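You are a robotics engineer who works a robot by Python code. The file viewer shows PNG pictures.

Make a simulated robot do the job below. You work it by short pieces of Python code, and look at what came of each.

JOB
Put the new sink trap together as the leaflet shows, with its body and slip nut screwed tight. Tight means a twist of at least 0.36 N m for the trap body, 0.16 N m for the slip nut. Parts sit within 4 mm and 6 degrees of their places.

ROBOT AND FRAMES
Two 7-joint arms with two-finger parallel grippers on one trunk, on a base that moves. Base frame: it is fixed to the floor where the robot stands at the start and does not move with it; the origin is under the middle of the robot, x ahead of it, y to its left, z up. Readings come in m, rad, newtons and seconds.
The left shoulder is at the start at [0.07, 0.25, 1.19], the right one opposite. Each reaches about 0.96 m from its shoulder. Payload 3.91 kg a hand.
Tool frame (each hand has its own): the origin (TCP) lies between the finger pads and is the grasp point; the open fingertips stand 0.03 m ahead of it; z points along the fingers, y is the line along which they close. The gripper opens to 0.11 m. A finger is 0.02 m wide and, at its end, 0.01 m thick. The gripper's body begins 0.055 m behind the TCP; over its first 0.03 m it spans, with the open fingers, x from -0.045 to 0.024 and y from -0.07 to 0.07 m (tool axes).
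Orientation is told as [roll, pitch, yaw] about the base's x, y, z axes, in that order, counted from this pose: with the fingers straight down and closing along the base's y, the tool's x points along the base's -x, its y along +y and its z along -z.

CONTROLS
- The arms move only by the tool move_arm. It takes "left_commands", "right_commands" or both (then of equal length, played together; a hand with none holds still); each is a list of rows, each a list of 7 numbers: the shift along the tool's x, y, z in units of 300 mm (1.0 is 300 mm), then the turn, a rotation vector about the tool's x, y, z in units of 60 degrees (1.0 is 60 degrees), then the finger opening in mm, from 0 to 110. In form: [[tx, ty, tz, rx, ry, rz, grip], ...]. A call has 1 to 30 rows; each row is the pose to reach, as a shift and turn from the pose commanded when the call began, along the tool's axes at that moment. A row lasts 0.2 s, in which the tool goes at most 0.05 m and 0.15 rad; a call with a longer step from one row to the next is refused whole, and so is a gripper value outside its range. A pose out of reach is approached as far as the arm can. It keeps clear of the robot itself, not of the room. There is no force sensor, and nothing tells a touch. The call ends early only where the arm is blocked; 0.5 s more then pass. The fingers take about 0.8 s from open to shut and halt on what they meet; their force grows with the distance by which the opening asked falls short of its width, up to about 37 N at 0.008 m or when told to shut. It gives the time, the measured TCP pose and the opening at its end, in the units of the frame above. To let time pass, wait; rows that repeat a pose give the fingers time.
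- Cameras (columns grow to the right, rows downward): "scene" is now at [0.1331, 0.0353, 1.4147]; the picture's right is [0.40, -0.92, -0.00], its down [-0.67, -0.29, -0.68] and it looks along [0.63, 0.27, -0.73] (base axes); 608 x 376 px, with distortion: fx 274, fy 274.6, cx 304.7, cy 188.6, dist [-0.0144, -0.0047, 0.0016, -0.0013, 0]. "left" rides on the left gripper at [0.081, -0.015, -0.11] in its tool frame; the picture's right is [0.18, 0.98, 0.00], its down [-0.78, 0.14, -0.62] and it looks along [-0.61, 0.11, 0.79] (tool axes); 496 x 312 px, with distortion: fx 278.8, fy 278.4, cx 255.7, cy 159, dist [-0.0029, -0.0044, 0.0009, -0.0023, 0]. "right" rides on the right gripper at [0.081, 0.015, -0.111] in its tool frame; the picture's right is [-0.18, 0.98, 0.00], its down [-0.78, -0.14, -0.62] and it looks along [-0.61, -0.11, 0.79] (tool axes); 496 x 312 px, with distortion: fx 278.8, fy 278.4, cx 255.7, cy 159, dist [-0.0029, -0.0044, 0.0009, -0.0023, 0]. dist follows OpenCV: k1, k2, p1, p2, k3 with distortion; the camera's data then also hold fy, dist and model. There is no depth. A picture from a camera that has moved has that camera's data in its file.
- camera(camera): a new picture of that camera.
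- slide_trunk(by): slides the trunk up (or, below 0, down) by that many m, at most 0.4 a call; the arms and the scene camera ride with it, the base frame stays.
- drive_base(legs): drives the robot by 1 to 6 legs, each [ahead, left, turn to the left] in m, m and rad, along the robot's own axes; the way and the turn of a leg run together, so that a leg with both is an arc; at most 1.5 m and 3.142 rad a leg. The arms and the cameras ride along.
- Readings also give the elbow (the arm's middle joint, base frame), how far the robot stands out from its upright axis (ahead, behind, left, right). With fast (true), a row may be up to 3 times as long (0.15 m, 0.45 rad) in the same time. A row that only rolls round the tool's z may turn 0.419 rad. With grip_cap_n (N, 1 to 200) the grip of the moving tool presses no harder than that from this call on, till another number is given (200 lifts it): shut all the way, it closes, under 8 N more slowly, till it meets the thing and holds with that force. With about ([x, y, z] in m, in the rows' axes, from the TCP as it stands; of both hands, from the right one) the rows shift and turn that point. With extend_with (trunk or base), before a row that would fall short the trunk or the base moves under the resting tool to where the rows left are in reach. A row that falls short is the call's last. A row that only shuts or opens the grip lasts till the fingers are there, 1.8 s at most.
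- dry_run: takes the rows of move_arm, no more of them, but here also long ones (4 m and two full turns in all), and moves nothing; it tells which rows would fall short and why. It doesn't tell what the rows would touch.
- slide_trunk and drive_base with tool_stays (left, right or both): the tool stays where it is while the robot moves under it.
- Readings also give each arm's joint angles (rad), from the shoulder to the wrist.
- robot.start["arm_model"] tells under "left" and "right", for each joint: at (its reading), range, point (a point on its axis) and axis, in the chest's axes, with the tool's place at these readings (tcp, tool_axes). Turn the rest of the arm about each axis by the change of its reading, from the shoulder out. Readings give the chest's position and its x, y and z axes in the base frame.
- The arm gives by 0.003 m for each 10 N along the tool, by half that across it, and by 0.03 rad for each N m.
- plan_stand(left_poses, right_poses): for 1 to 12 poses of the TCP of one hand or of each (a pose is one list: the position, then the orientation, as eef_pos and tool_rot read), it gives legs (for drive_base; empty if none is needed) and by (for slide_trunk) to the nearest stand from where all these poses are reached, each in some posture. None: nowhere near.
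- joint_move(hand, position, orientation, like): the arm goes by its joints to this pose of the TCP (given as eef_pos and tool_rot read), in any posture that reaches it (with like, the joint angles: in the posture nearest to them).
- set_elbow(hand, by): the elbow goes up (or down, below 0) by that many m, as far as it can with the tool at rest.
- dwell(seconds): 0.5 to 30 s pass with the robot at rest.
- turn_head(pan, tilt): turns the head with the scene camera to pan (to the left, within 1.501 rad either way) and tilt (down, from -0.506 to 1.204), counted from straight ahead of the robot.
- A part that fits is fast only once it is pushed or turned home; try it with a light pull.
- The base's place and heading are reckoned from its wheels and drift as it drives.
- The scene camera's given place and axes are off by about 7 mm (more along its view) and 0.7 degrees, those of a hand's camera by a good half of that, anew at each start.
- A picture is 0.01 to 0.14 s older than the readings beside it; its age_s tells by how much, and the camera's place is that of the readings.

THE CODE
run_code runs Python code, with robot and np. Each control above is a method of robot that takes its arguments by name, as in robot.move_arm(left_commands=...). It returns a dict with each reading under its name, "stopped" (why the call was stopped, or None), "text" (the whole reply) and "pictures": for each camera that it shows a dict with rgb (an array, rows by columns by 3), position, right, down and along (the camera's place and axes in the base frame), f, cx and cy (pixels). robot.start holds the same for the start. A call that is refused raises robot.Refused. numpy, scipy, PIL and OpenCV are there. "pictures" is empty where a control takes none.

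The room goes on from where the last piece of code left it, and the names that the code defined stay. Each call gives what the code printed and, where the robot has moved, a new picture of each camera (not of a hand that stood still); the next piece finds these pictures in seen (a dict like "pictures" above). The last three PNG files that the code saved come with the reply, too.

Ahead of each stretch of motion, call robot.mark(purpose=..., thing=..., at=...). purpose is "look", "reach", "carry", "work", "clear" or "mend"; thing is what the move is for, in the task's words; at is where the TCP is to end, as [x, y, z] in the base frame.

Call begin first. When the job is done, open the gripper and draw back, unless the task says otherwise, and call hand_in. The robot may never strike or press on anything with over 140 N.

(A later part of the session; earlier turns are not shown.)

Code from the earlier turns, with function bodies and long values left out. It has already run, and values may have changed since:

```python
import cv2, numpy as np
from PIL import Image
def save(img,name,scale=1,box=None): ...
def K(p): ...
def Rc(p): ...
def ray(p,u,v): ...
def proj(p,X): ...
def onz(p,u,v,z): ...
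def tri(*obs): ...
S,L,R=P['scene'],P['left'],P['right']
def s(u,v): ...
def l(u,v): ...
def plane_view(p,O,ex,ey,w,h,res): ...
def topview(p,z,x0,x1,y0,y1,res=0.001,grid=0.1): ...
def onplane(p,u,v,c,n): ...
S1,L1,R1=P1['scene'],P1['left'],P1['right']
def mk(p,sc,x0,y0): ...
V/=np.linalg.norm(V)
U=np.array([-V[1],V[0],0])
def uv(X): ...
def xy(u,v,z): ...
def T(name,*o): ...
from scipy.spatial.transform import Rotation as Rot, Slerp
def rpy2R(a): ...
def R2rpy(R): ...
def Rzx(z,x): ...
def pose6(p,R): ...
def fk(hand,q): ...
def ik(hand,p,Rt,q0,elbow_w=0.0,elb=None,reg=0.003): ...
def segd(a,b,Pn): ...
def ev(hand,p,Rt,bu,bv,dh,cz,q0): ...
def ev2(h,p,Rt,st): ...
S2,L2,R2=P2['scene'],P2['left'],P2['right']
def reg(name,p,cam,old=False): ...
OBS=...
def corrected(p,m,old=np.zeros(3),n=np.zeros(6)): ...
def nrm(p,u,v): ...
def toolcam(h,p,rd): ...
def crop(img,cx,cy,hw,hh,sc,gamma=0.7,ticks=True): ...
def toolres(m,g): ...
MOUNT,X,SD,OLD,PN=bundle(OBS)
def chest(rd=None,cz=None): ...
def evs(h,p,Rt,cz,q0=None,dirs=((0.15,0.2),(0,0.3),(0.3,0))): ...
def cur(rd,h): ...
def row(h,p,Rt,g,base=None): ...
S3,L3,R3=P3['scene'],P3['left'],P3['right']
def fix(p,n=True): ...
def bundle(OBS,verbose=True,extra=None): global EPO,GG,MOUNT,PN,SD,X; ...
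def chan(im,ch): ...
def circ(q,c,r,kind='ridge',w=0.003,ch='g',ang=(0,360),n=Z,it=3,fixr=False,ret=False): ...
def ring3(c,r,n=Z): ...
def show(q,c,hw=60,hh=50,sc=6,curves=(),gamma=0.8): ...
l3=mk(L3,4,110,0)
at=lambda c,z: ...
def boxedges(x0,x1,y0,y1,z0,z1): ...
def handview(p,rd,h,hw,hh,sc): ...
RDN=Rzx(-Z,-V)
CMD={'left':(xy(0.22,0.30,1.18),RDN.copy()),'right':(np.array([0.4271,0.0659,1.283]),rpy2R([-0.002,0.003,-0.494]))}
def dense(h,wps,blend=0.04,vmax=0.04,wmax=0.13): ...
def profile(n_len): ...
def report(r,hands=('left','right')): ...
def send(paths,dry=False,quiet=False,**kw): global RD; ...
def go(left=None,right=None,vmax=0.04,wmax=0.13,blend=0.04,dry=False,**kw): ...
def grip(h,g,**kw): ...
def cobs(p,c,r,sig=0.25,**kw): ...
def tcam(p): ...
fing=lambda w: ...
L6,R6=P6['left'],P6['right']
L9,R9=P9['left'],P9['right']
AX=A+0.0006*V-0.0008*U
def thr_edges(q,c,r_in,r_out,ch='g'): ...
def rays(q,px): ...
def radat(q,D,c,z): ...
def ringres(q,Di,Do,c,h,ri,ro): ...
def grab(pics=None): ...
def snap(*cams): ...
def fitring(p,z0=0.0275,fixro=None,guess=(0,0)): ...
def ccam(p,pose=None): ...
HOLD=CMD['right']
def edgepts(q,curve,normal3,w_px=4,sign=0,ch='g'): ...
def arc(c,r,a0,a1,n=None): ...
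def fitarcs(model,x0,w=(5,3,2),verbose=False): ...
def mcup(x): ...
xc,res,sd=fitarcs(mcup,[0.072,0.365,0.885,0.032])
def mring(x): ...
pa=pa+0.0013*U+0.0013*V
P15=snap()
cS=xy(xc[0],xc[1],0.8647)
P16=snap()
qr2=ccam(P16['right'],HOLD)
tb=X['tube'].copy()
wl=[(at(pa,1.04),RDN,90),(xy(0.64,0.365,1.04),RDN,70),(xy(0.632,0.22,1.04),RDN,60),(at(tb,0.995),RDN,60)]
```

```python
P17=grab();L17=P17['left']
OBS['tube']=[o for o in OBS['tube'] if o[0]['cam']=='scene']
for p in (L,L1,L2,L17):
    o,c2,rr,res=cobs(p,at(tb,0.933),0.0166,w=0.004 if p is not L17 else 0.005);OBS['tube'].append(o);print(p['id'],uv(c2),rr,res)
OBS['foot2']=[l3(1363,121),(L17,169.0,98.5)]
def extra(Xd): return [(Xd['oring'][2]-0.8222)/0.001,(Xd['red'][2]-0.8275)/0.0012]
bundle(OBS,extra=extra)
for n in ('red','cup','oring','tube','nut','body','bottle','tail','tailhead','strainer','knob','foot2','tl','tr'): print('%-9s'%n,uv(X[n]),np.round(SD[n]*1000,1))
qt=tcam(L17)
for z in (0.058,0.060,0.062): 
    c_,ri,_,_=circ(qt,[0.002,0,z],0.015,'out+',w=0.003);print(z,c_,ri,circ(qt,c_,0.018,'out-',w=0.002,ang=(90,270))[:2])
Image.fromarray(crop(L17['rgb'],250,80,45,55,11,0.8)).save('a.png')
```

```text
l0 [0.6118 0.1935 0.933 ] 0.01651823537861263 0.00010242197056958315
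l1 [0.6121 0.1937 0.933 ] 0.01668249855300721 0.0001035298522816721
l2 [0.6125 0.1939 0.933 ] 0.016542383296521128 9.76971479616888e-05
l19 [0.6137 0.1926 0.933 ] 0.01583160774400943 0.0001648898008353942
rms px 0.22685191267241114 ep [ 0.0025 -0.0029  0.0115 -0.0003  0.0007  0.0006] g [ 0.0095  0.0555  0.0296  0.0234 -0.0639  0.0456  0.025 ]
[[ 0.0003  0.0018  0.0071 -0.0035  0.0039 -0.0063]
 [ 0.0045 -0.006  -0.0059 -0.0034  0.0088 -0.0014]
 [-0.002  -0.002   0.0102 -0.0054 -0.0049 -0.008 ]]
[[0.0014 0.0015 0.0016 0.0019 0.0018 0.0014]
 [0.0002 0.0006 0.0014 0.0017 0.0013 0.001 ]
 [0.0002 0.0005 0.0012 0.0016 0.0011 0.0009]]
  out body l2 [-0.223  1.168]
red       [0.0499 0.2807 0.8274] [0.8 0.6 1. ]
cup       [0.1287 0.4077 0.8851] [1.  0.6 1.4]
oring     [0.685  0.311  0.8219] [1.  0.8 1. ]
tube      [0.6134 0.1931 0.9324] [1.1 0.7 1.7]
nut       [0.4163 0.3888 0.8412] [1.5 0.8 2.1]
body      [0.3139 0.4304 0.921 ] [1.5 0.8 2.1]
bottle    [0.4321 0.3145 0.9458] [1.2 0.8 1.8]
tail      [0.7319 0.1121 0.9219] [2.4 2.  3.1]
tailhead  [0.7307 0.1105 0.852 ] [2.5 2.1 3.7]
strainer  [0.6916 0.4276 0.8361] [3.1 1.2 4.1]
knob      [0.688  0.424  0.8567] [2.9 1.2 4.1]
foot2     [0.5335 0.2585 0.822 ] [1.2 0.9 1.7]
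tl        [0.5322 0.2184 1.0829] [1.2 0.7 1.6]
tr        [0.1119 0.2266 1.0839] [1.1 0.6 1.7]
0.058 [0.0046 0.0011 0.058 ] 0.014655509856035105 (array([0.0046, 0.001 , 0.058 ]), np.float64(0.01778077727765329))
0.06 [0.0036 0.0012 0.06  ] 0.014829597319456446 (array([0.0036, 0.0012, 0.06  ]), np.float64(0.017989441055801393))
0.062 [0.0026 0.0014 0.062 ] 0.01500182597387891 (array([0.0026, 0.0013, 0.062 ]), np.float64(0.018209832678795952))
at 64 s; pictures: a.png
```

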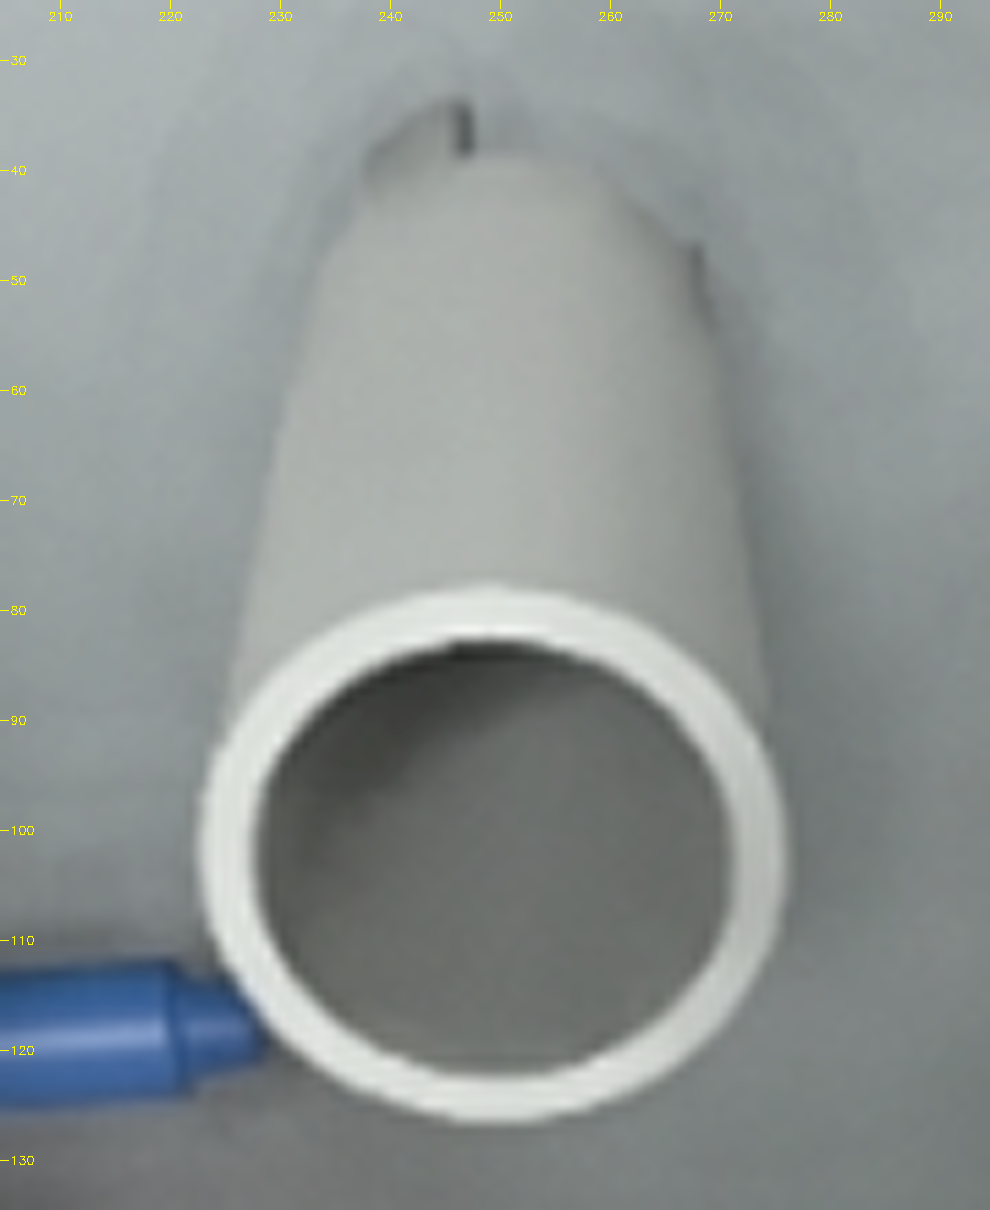

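```python
pt=xy(0.6135,0.1925,0.932)
r=go(left=[(pt,RDN,50)],vmax=0.025)
P18=snap('left');qt=tcam(P18['left'])
def fittop(qt,z0,rin,rout,ang=(90,270),g=(0,0)):
    c_,ri,res,_=circ(qt,[g[0],g[1],z0],rin,'out+',w=0.003);ro=circ(qt,c_,rout,'out-',w=0.002,ang=ang)[1];return np.round(c_*1000,2),round(ri*1000,2),round(ro*1000,2),round(res*1000,2)
for z in (-0.002,0,0.002): print(fittop(qt,z,0.015,0.018))
```

```text
left uvz [0.6134 0.1936 0.9318] err mm [-0.1  1.1 -0.2] rot mrad [-0.  4. -4.] grip 0.0503 q [ 1.61  1.31 -2.16  1.76  1.46 -1.03  0.46]
   elbow [ 0.7333 -0.1033  1.3169] forearm-leaflet 0.096 chest z 1.321
(array([ 0.66, -0.65, -2.  ]), np.float64(14.83), np.float64(18.27), np.float64(0.06))
(array([-0.96, -0.44,  0.  ]), np.float64(15.1), np.float64(18.58), np.float64(0.06))
(array([-2.59, -0.24,  2.  ]), np.float64(15.37), np.float64(18.98), np.float64(0.06))
at 66 s; pictures: scene, right, left
```

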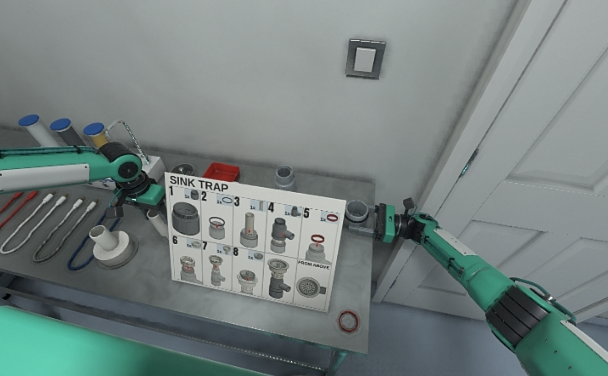

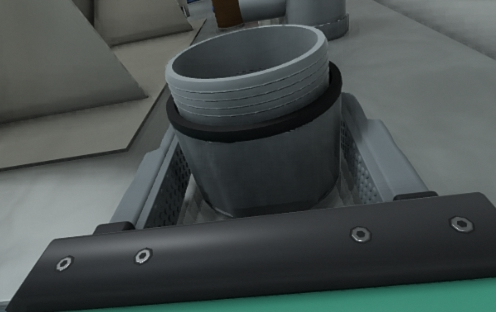

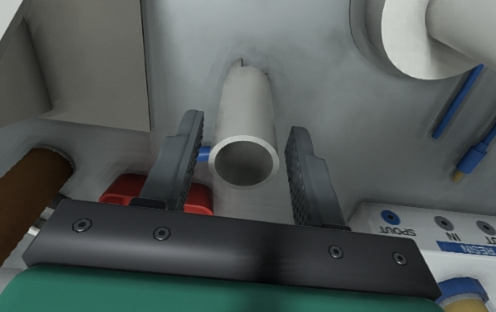

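```python
r=grip('left',0,grip_cap_n=22)
P19=snap('left');print(fittop(tcam(P19['left']),-0.001,0.015,0.018))
pa2=AX+0.001*U+0.001*V
wl=[(at(pt,0.99),RDN,0),(xy(0.635,0.24,1.06),),(xy(0.62,0.37,1.11),),(at(pa2,1.11),),(at(pa2,0.99),)]
robot.mark(purpose="carry",thing="dip tube",at=list(at(pa2,0.937)))
r=go(left=wl,vmax=0.044,blend=0.05)
```

```text
left uvz [0.6143 0.1945 0.9315] err mm [ 0.8  2.  -0.5] rot mrad [ 3. -1. -3.] grip 0.0348 q [ 1.61  1.31 -2.15  1.76  1.47 -1.03  0.46]
   elbow [ 0.735  -0.1018  1.3141] forearm-leaflet 0.097 chest z 1.321
(array([ 0.02,  0.21, -1.  ]), np.float64(14.96), np.float64(17.94), np.float64(0.07))
left uvz [0.0717 0.3684 0.9892] err mm [-0.5  1.8 -0.8] rot mrad [ 3.  1. -3.] grip 0.0348 q [ 1.57  0.08 -1.96  1.2   1.71 -1.21  1.08]
   elbow [0.3707 0.1823 1.309 ] forearm-leaflet 0.163 chest z 1.3181
at 73 s; pictures: scene, right, left
```

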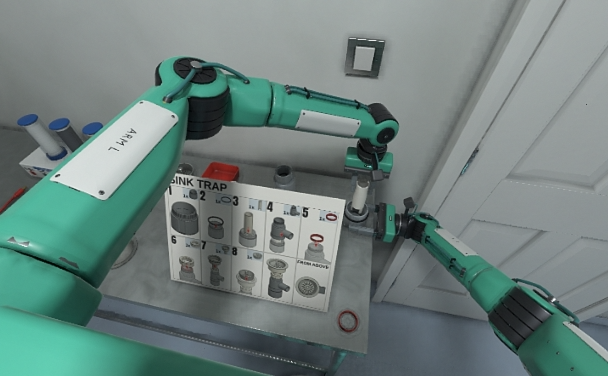

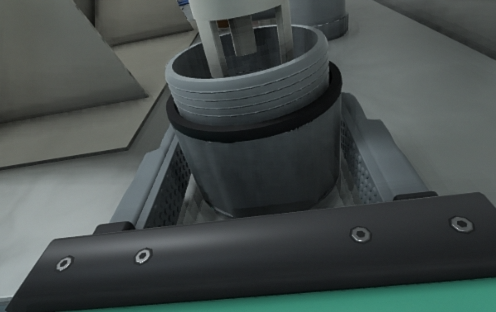

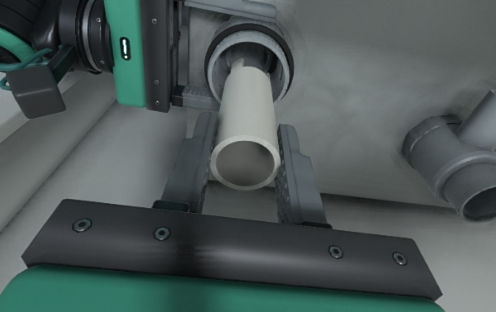

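```python
P20=grab();L20,R20=P20['left'],P20['right'];qr2=ccam(R20,HOLD)
def vline(q,c,r,z0,z1,side,n=12):
    d=np.array(c)-q['position'];d[2]=0;D=np.linalg.norm(d);d/=D;p=np.array([-d[1],d[0],0])*side;s_=r/D;nn=p*np.sqrt(1-s_*s_)-d*s_
    return np.array([at(c,z)+r*nn for z in np.linspace(z0,z1,n)]),np.tile(nn,(n,1))
def mtube(x):
    c=xy(*x[:3]);return [(qr2,*arc(c,0.0178,255,300),0),(qr2,*vline(qr2,c,0.0178,c[2]-0.006,c[2]+0.005,1),0),(qr2,*vline(qr2,c,0.0178,c[2]-0.004,c[2]+0.003,-1),0)]
xt,res,sd=fitarcs(mtube,[0.0738,0.366,0.898],w=(6,4,2));print('tube',xt,res,sd,'cup',xc)
a=show(qr2,xy(0.0738,0.365,0.882),100,50,7,[m[1] for m in mtube(xt)],gamma=0.7)
qt=tcam(L20)
for z in (0.104,0.105,0.106): print(circ(qt,[0,0,z],0.0294,'out+',w=0.003,ang=(-110,110)))
print(fittop(qt,-0.001,0.015,0.018))
Image.fromarray(np.vstack([a,crop(L20['rgb'],248,68,100,55,7,0.7)])).save('a.png')
q9=tcam(L9);c9=np.array([-0.0006,-0.0005,0.016])
for zs in (0.066,0.070,0.074):
    print(zs,circ(q9,at(c9,zs),0.019,'out+',w=0.002,ang=(110,250)))
Image.fromarray(show(q9,at(c9,0.06),50,35,14,[ring3(at(c9,0.070),0.019),ring3(at(c9,0.076),0.019),ring3(at(c9,0.070),0.023)],gamma=0.6)).save('b.png')
```

```text
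tube [0.0737 0.367  0.8993] 0.1378081407218925 [0.0003 0.0001 0.0001] cup [0.0738 0.3648 0.8842 0.0321]
(array([ 0.0025, -0.0003,  0.104 ]), np.float64(0.029186295470272537), np.float64(7.245029012316676e-05), np.float64(1.0))
(array([ 0.0021, -0.0003,  0.105 ]), np.float64(0.029323433076464324), np.float64(7.100657023401472e-05), np.float64(1.0))
(array([ 0.0017, -0.0002,  0.106 ]), np.float64(0.02945662612657047), np.float64(7.191193427524833e-05), np.float64(1.0))
(array([-0.02,  0.14, -1.  ]), np.float64(14.99), np.float64(17.97), np.float64(0.07))
0.066 (array([-0.0006,  0.0008,  0.066 ]), np.float64(0.018053843407419255), np.float64(0.0002541171252637437), np.float64(0.6857142857142857))
0.07 (array([-0.0005, -0.0005,  0.07  ]), np.float64(0.01839797764150292), np.float64(0.00011408992293907017), np.float64(1.0))
0.074 (array([-0.0024, -0.0003,  0.074 ]), np.float64(0.01882696368838633), np.float64(0.00011428824706207277), np.float64(1.0))
at 73 s; pictures: a.png, b.png
```

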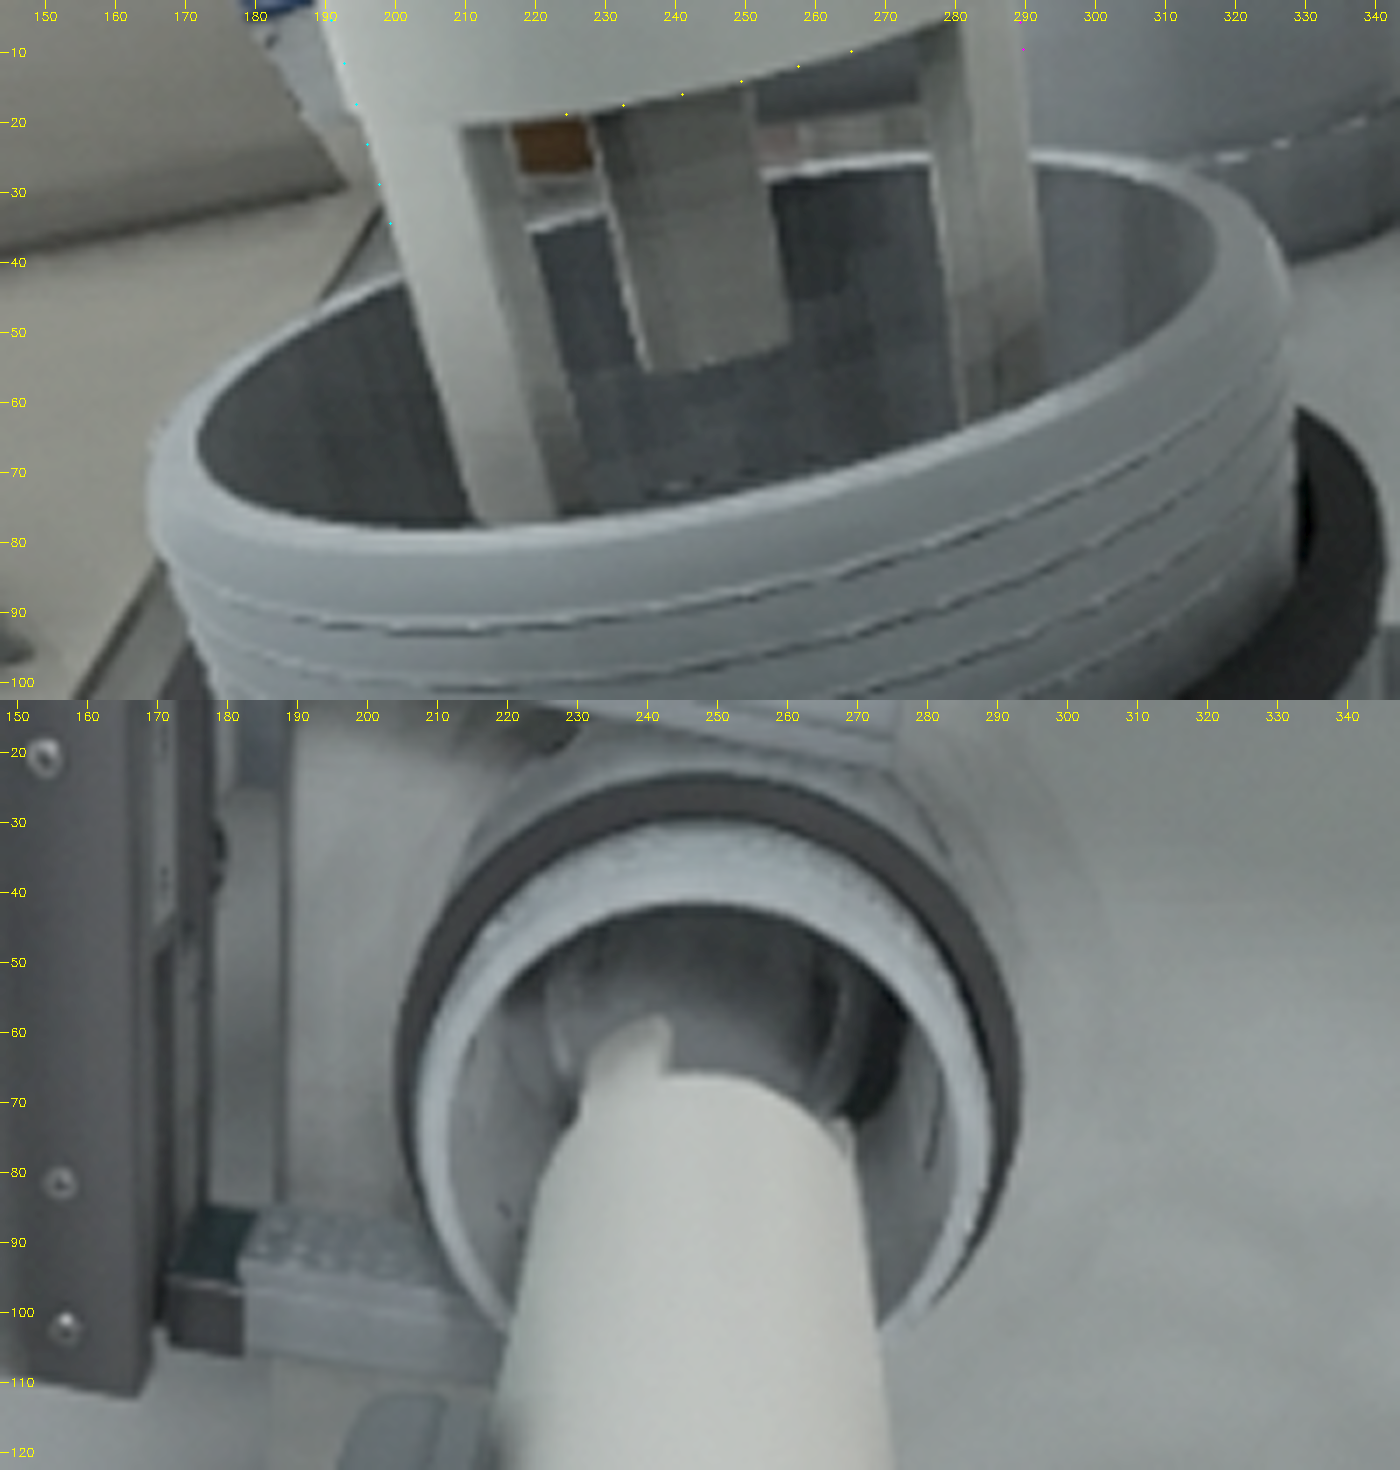

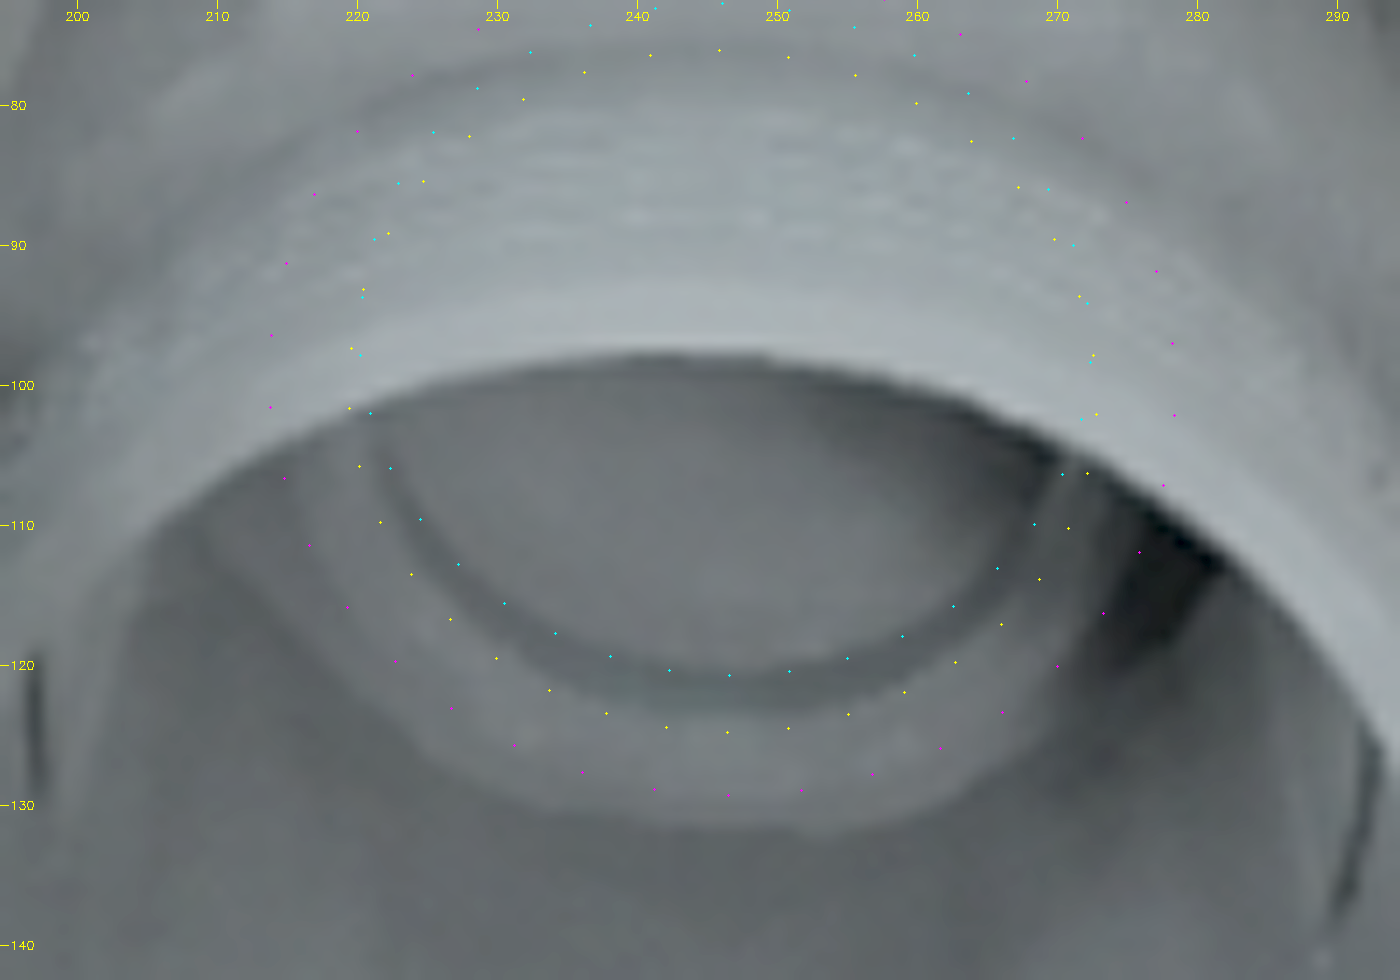

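```python
pa2=pa2-0.0021*V-0.0001*U
r=go(left=[(at(pa2,0.975),),(at(pa2,0.949),)],vmax=0.018,blend=0.005)
P21=snap();L21,R21=P21['left'],P21['right'];qr2=ccam(R21,HOLD)
def mtube2(x):
    c=xy(x[0],x[1],0);return [(qr2,*vline(qr2,c,0.0178,0.880,0.903,1),0),(qr2,*vline(qr2,c,0.0178,0.882,0.896,-1),0)]
xt,res,sd=fitarcs(mtube2,[0.0738,0.365],w=(6,4,2));print('tube',xt,res,sd,'cup',xc)
qt=tcam(L21)
for z in (0.063,0.064,0.065): print(circ(qt,[0,0,z],0.0294,'out+',w=0.003,ang=(-100,100)))
a=show(qr2,xy(0.0738,0.365,0.882),100,50,7,[m[1] for m in mtube2(xt)],gamma=0.7)
Image.fromarray(np.vstack([a,crop(L21['rgb'],248,88,100,55,7,0.7)])).save('a.png')
```

```text
left uvz [0.0728 0.3655 0.9497] err mm [0.7 1.  0.7] rot mrad [ 2.  1. -2.] grip 0.0348 q [ 1.5   0.06 -1.97  1.17  1.67 -1.18  1.08]
   elbow [0.3656 0.1786 1.2845] forearm-leaflet 0.133 chest z 1.3181
tube [0.0725 0.3631] 0.01709203890088065 [0.0002 0.    ] cup [0.0738 0.3648 0.8842 0.0321]
(array([-0.0009, -0.0013,  0.063 ]), np.float64(0.02910913812813138), np.float64(7.269159013188926e-05), np.float64(1.0))
(array([-0.0014, -0.0012,  0.064 ]), np.float64(0.029268224423722313), np.float64(7.22525715654461e-05), np.float64(1.0))
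(array([-0.002 , -0.0012,  0.065 ]), np.float64(0.029439640497557155), np.float64(7.059605900178179e-05), np.float64(1.0))
at 74 s; pictures: scene, left, a.png
```

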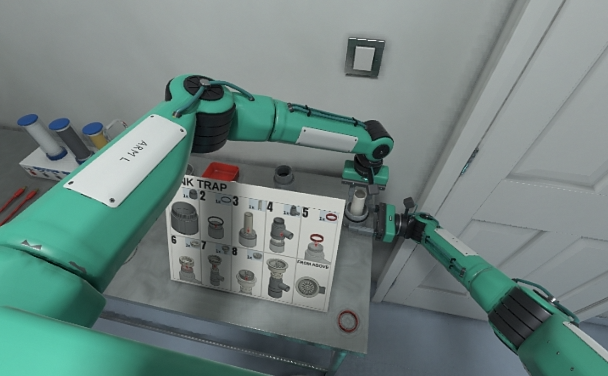

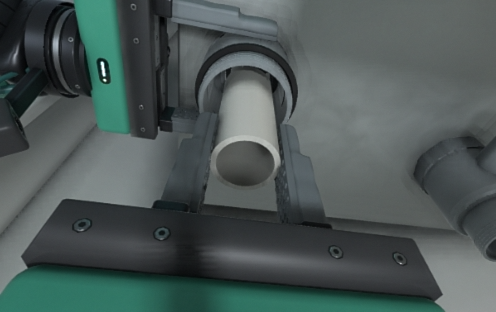

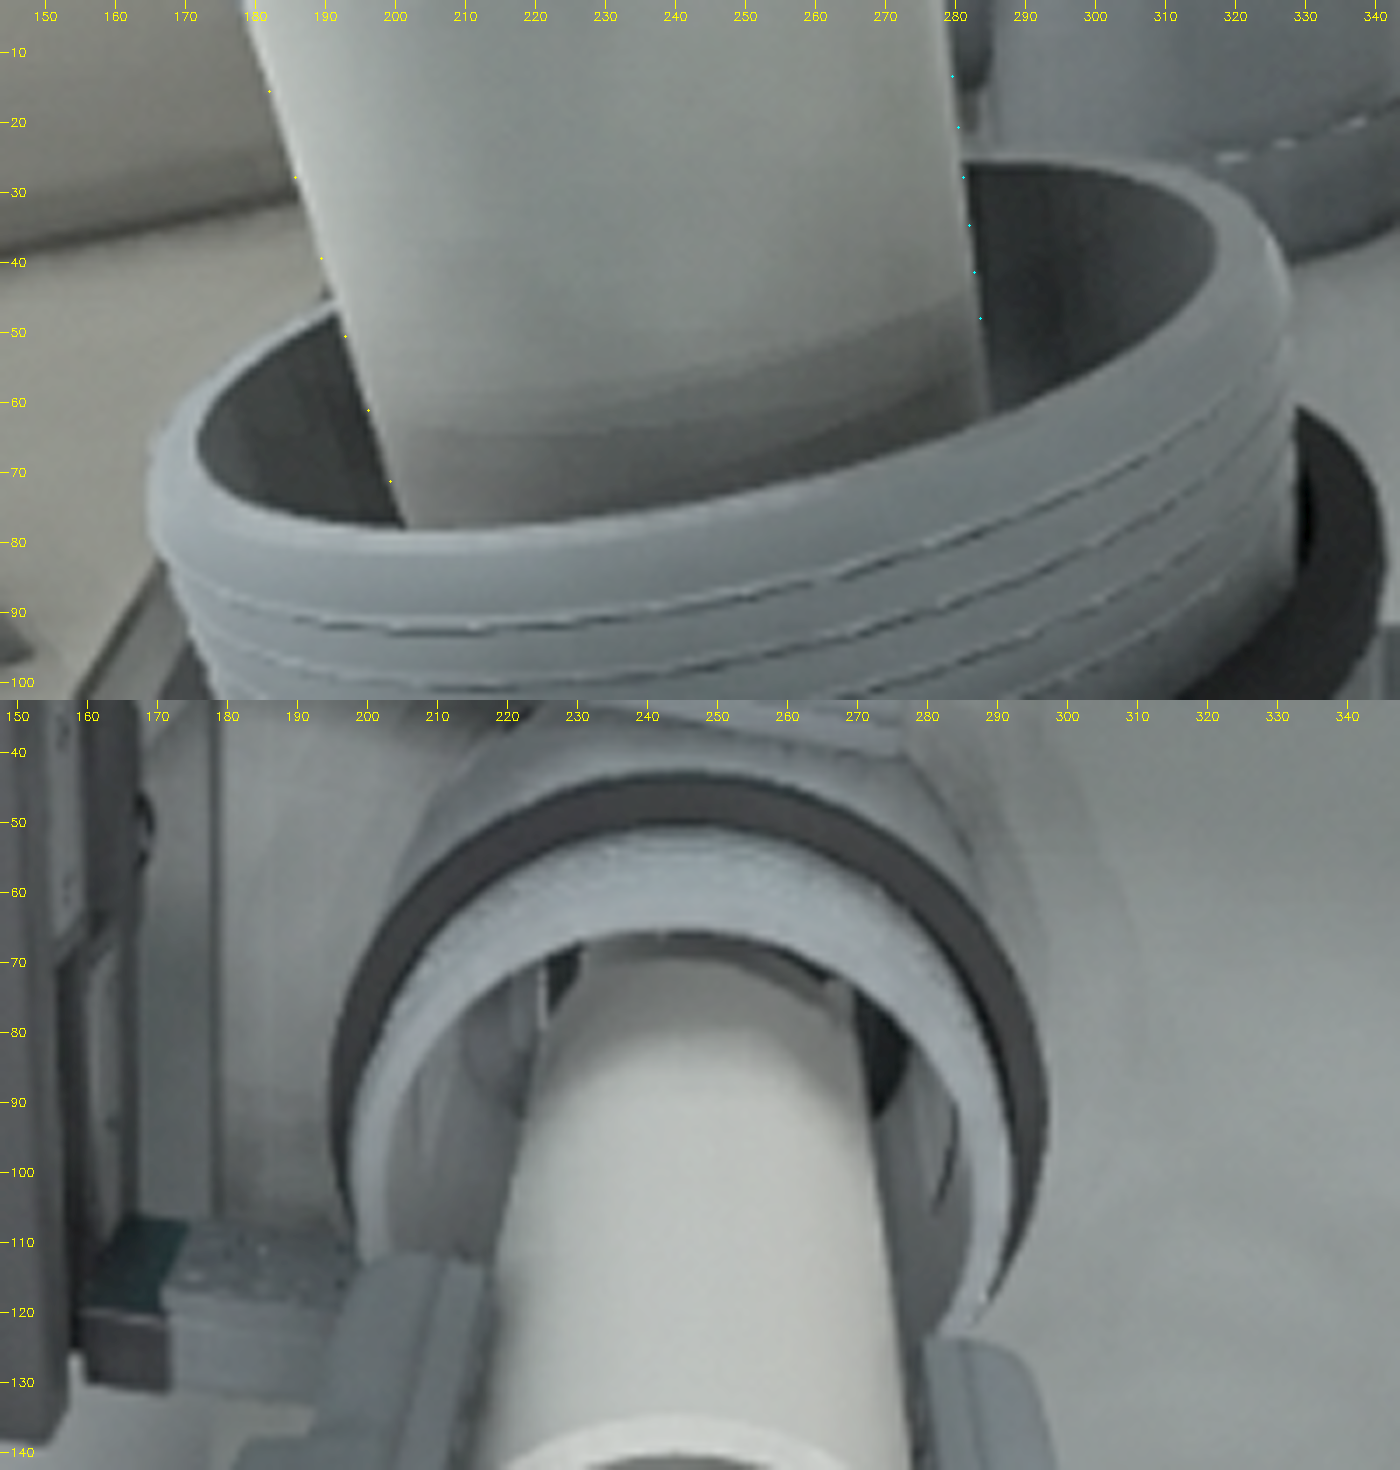

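```python
def tubecheck():
    global qr2
    Pn=snap();qr2=ccam(Pn['right'],HOLD);xt,res,sd=fitarcs(mtube2,[0.0738,0.365],w=(6,4,2))
    qt=tcam(Pn['left']);z=CMD['left'][0][2]-0.8845;o=[circ(qt,[0,0,z+d],0.0294,'out+',w=0.003,ang=(-95,95)) for d in (-0.003,0.003)]
    k=(0.02937-o[0][1])/(o[1][1]-o[0][1]);c=o[0][0]+k*(o[1][0]-o[0][0])
    print('right cam: tube-cup v mm',round((xt[1]-xc[1])*1e3,2),' left cam: cup rim in tool mm',np.round(c*1e3,2),'tube top',fittop(qt,-0.001,0.015,0.018)[:2]);return Pn
pa2=pa2+0.0014*V-0.0012*U
r=go(left=[(at(pa2,0.9445),)],vmax=0.005)
Pn=tubecheck()
```

```text
left uvz [0.0702 0.3664 0.944 ] err mm [-0.7  0.5 -0.5] rot mrad [ 4. -1. -2.] grip 0.0348 q [ 1.5   0.05 -1.99  1.14  1.69 -1.16  1.07]
   elbow [0.3596 0.1807 1.2855] forearm-leaflet 0.131 chest z 1.3189
right cam: tube-cup v mm 0.2  left cam: cup rim in tool mm [ 0.31  0.15 58.14] tube top (array([-0.02,  0.16, -1.  ]), np.float64(14.98))
at 75 s; pictures: scene, right, left
```

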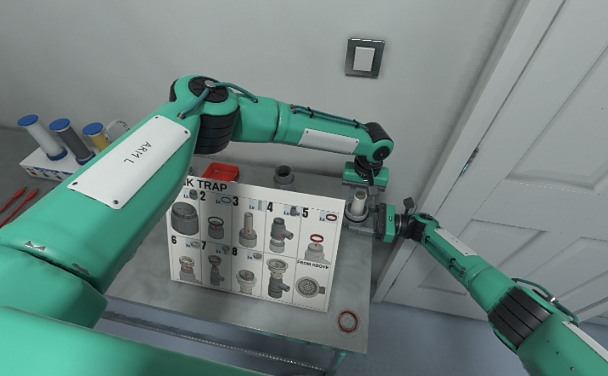

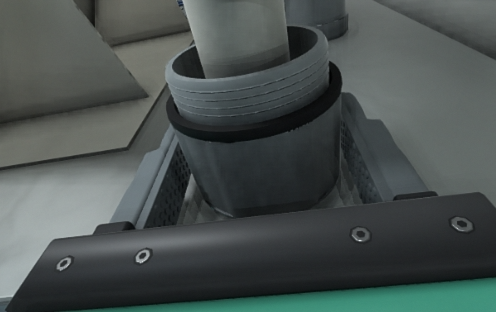

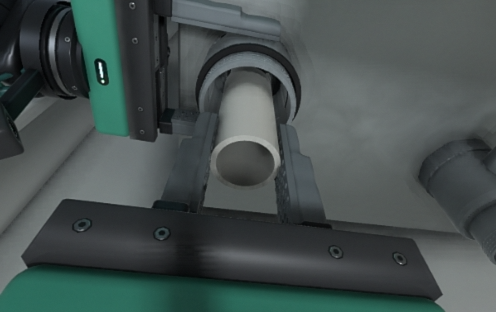

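```python
robot.mark(purpose="work",thing="push the dip tube home",at=list(at(pa2,0.936)))
r=go(left=[(at(pa2,0.9315),)],vmax=0.005)
Pn=tubecheck()
```

```text
left uvz [0.0701 0.3668 0.9359] err mm [-0.8  0.9  4.4] rot mrad [ 4.  1. -4.] grip 0.0348 q [ 1.49  0.04 -1.99  1.13  1.68 -1.15  1.06]
   elbow [0.3547 0.1823 1.2768] forearm-leaflet 0.125 chest z 1.3191
right cam: tube-cup v mm 0.51  left cam: cup rim in tool mm [ 0.43  0.36 51.7 ] tube top (array([-0.02,  0.15, -1.  ]), np.float64(14.98))
at 77 s; pictures: scene, right, left
```

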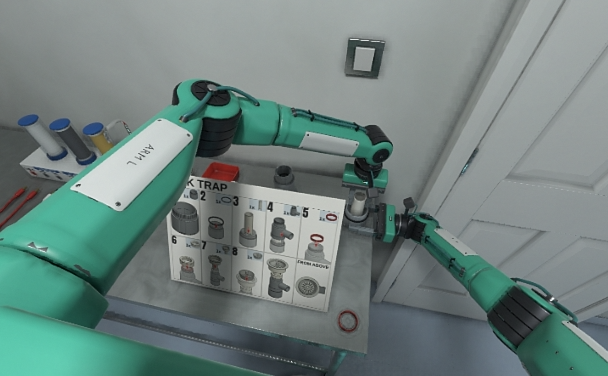

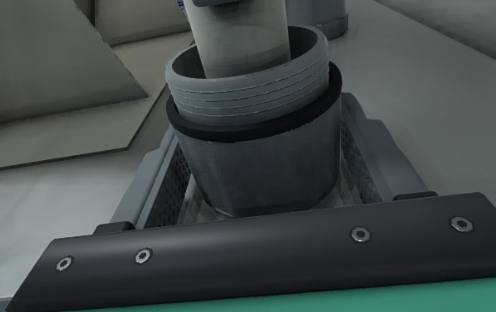

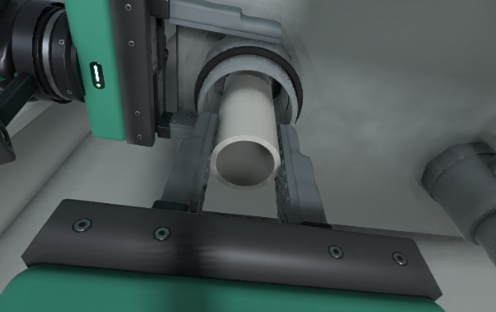

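```python
def RY(a): return Rot.from_euler('z',a).as_matrix()@RDN
AX=pa2.copy()
robot.mark(purpose="clear",thing="dip tube",at=list(at(pa2,1.0)))
r=send({'left':[(at(pa2,0.935),RDN,60)]},quiet=True)
bd=X['body'].copy()
wl=[(at(pa2,1.02),RDN,66),(at(bd,1.02),RY(np.pi/2),74),(at(bd,0.985),RY(np.pi/2),76)]
go(left=wl,dry=True)
robot.mark(purpose="reach",thing="trap body",at=list(at(bd,0.929)))
r=go(left=wl,vmax=0.04,wmax=0.145,blend=0.03)
```

```text
DRY 17 rows: every row is in reach
left uvz [0.3132 0.4281 0.9855] err mm [-0.7 -2.3  0.5] rot mrad [ 4. -5.  3.] grip 0.0759 q [ 1.61  0.44 -2.06  1.2   1.8  -1.15  2.25]
   elbow [0.5122 0.1474 1.3277] forearm-leaflet 0.181 chest z 1.3193
at 82 s; pictures: scene, right, left
```

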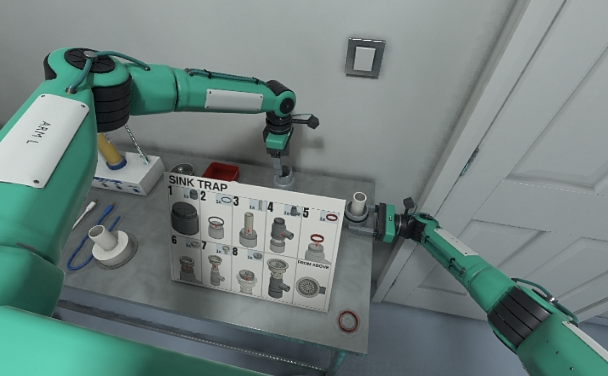

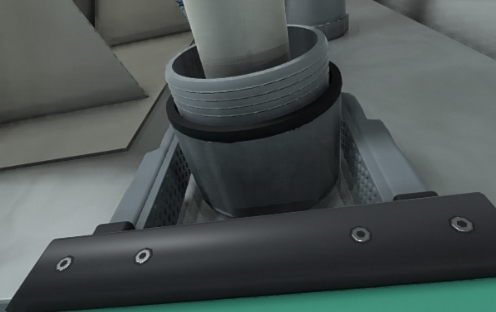

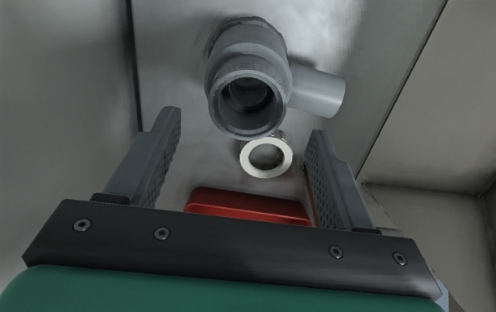

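```python
P22=grab();L22,R22=P22['left'],P22['right'];qt=tcam(L22)
qr2=ccam(R22,HOLD);xt,res,sd=fitarcs(mtube2,[0.0738,0.365],w=(6,4,2));print('tube',xt,'cup',xc)
Image.fromarray(crop(L22['rgb'],275,95,80,90,8,0.6)).save('a.png')
for z in (0.062,0.064,0.066):
    print(z,circ(qt,[0,0,z],0.0245,'out+',w=0.002,ang=(-80,80))[:3],circ(qt,[0,0,z],0.027,'out-',w=0.002,ang=(100,260))[:3])
q=fix(L22);o,c2,rr,res=cobs(L22,X['nut'],0.0202,kind='out+');print(uv(c2),rr,res,circ(q,c2,0.0305,'out-',ang=(-20,140))[:3])
```

```text
tube [0.0711 0.3652] cup [0.0738 0.3648 0.8842 0.0321]
0.062 (array([-0.0004,  0.0004,  0.062 ]), np.float64(0.02426629253329751), np.float64(0.00011769837626100267)) (array([-0.0012,  0.0003,  0.062 ]), np.float64(0.025658503380839186), np.float64(0.0001112302441597067))
0.064 (array([-0.0014,  0.0006,  0.064 ]), np.float64(0.024550254436290525), np.float64(0.00011245820887410309)) (array([-0.0023,  0.0004,  0.064 ]), np.float64(0.025937854474627174), np.float64(0.00010398368709438853))
0.066 (array([-0.0025,  0.0007,  0.066 ]), np.float64(0.024928724640691825), np.float64(0.00010497565979778432)) (array([-0.0033,  0.0005,  0.066 ]), np.float64(0.02626950248699649), np.float64(7.975769270882754e-05))
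[0.415  0.3901 0.8412] 0.019777676330617822 0.0001945818668191851 (array([0.8286, 0.2656, 0.8412]), np.float64(0.03059461051635964), np.float64(0.00013443344462037328))
at 82 s; pictures: a.png
```

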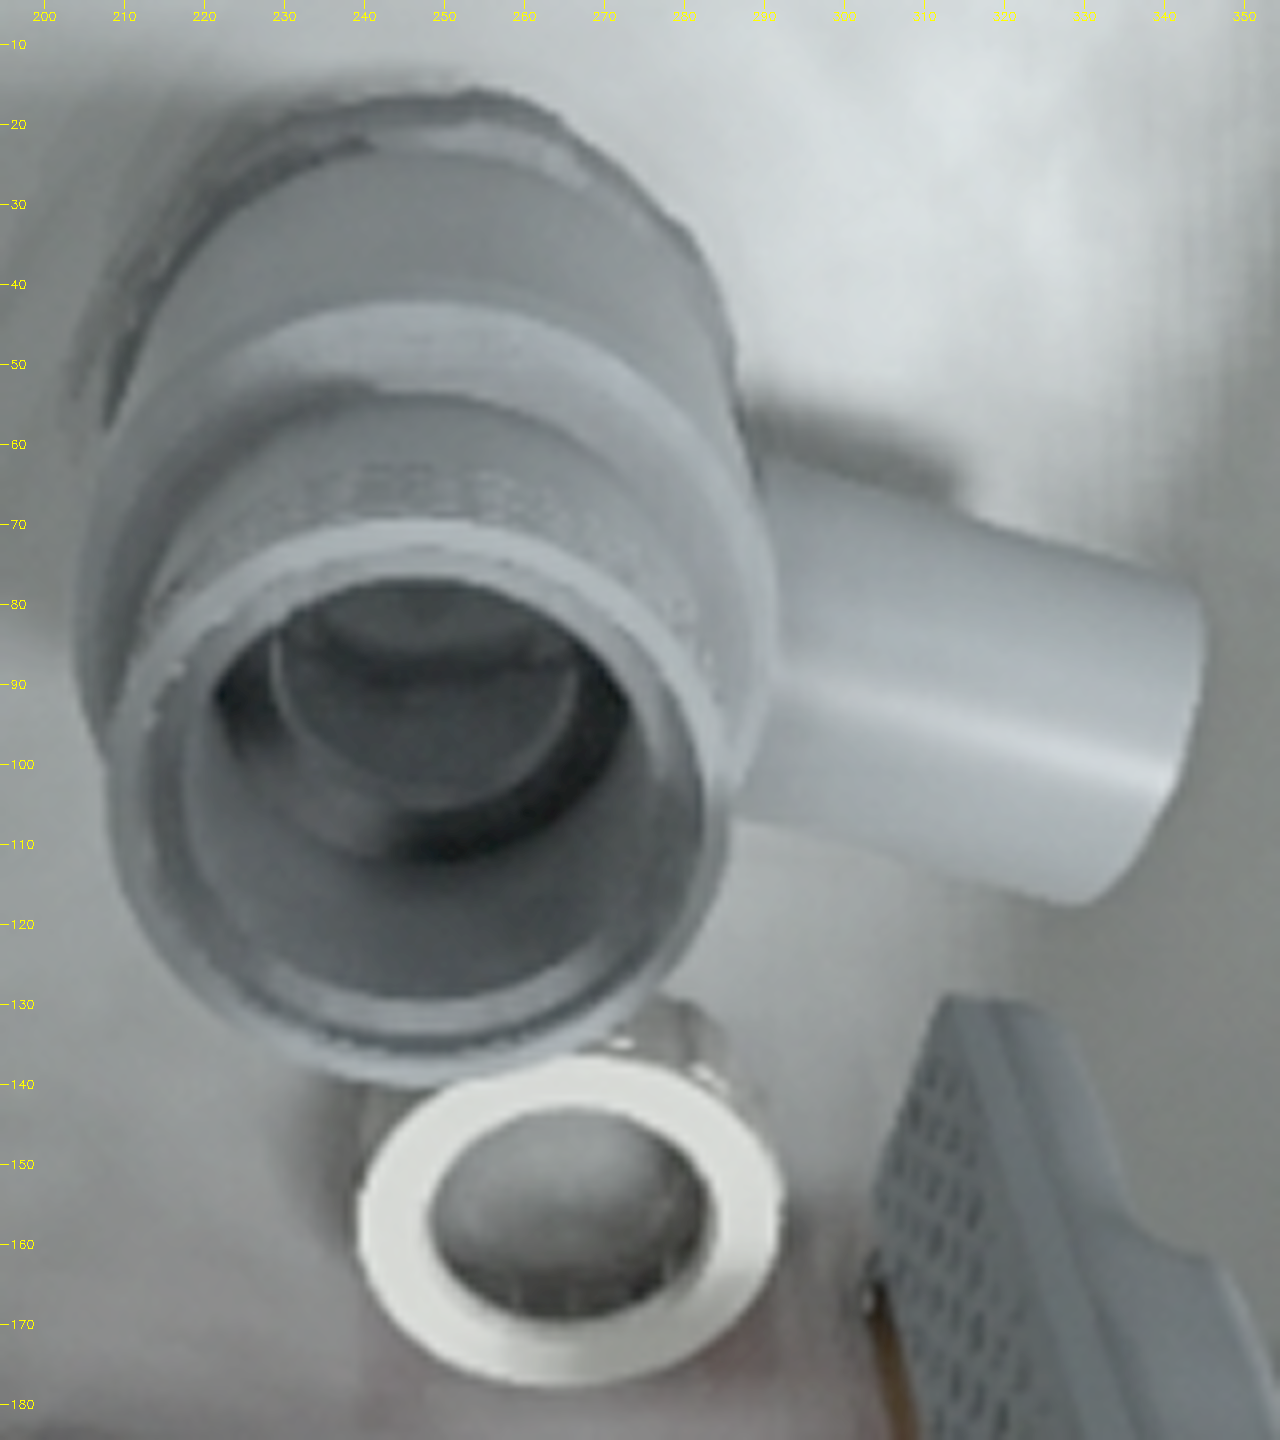

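```python
pb=at(bd,0.929)+0.0012*U-0.0006*V
r=go(left=[(pb,RY(np.pi/2),68)],vmax=0.025)
Pn=snap('left');qt=tcam(Pn['left'])
def tarc(c,r,a0,a1):
    a=np.radians(np.linspace(a0,a1,max(6,int(abs(a1-a0)/4))));D=np.c_[np.cos(a),np.sin(a),0*a];return np.array(c)+r*D,D
def mneck(x,z=0.008):
    c=np.array([x[0],x[1],z]);return [(qt,*tarc(c,x[2],110,250),0),(qt,*tarc(c,x[2],-60,60),-1),(qt,*tarc(c+[0,0,x[4]],x[3],110,250),0)]
for z in (0.006,0.008,0.010): print(z,fitarcs(lambda x:mneck(x,z),[0,0,0.0268,0.0245,0.0]))
Image.fromarray(crop(Pn['left']['rgb'],248,130,90,80,8,0.6)).save('a.png')
```

```text
left uvz [0.3143 0.4295 0.9278] err mm [-0.7 -0.3 -1.2] rot mrad [ 1. -4. -1.] grip 0.0677 q [ 1.52  0.42 -2.06  1.12  1.76 -1.09  2.23]
   elbow [0.5012 0.1494 1.2897] forearm-leaflet 0.139 chest z 1.3193
0.006 (array([-0.0011,  0.0013,  0.0274,  0.0242,  0.0008]), 0.07986406064136184, array([0.    , 0.0001, 0.    , 0.0004, 0.0005]))
0.008 (array([-0.0005,  0.0016,  0.0259,  0.025 , -0.001 ]), 0.26907375682577694, array([0.0001, 0.0001, 0.0001, 0.0004, 0.0006]))
0.01 (array([-0.002 ,  0.0019,  0.0263,  0.0255, -0.001 ]), 0.2597620949913711, array([0.0001, 0.0001, 0.0001, 0.0004, 0.0005]))
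at 83 s; pictures: scene, left, a.png
```

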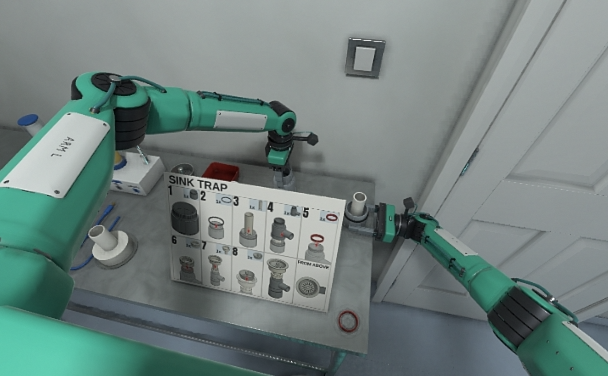

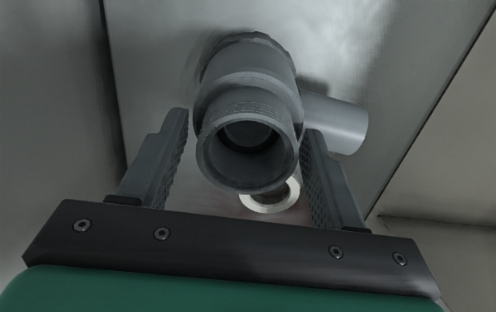

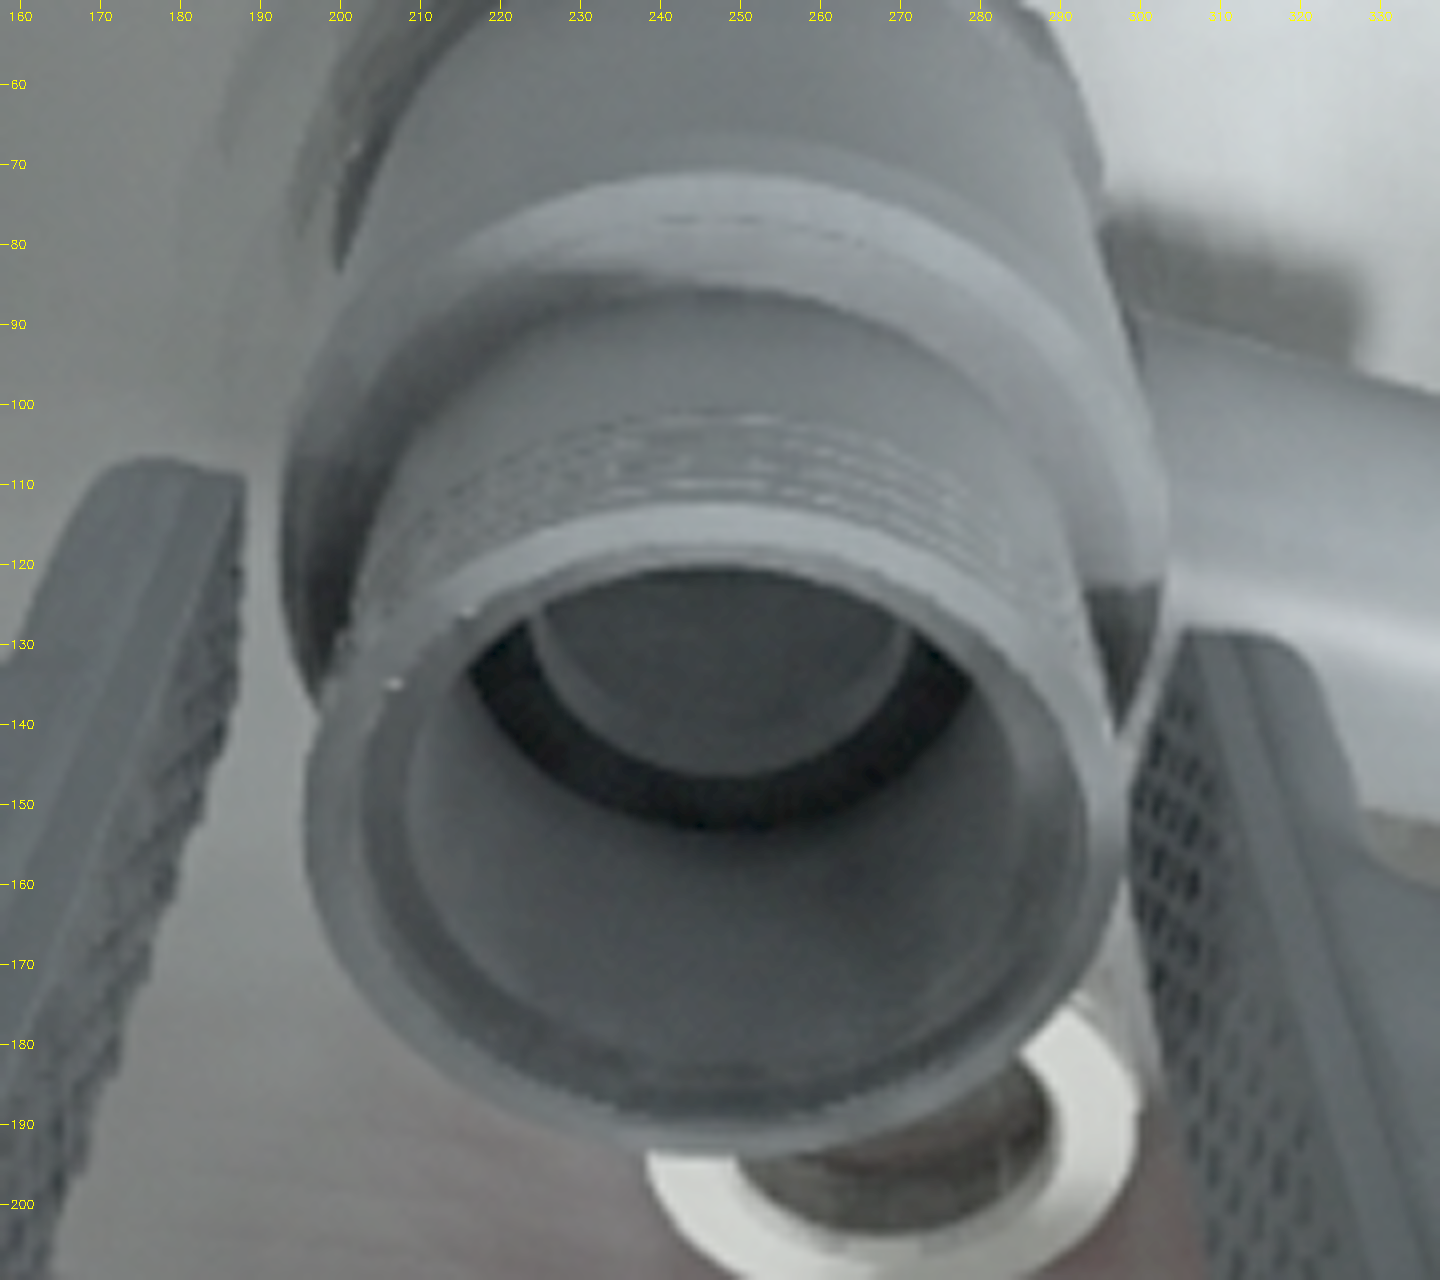

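```python
L23=Pn['left']
def neckfit(p,z,g=(0,0),r0=0.0275):
    global qt
    qt=tcam(p)
    def m(x):
        c=np.array([x[0],x[1],z]);return [(qt,*tarc(c,x[2],115,245),0),(qt,*tarc(c,x[2],-55,55),-1)]
    x,res,sd=fitarcs(m,[g[0],g[1],r0],w=(2.5,2,1.5));return x,res
for z in (0.004,0.006,0.008):
    print(z,neckfit(L23,z,(-0.0011-(z-0.006)*0.75,0.0013),0.0274+(z-0.006)*0.2),neckfit(L22,z+0.0565,(-0.0015-(z-0.006)*0.5,0.0004),0.0274+(z-0.006)*0.15))
for p in (L3,L6):
    o=circ(fix(p),X['body'],0.0262,'ridge',w=0.002,ang=(-100,60));print(uv(o[0]),o[1:])
```

```text
0.004 (array([0.0004, 0.0011, 0.027 ]), 0.10635523810731431) (array([-0.0001,  0.0002,  0.0269]), 0.10795432495684298)
0.006 (array([-0.0011,  0.0013,  0.0274]), 0.10259917260950753) (array([-0.0011,  0.0003,  0.0272]), 0.10936833662975978)
0.008 (array([-0.0027,  0.0015,  0.0279]), 0.10900807615494762) (array([-0.0022,  0.0005,  0.0275]), 0.10795289754290263)
[0.3142 0.431  0.921 ] (np.float64(0.02592004171027284), np.float64(8.978148852541168e-05), np.float64(1.0))
[0.3191 0.4265 0.921 ] (np.float64(0.031320368069332416), np.float64(9.042787589445128e-05), np.float64(0.525))
at 83 s; pictures: none, as the robot has not moved
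```

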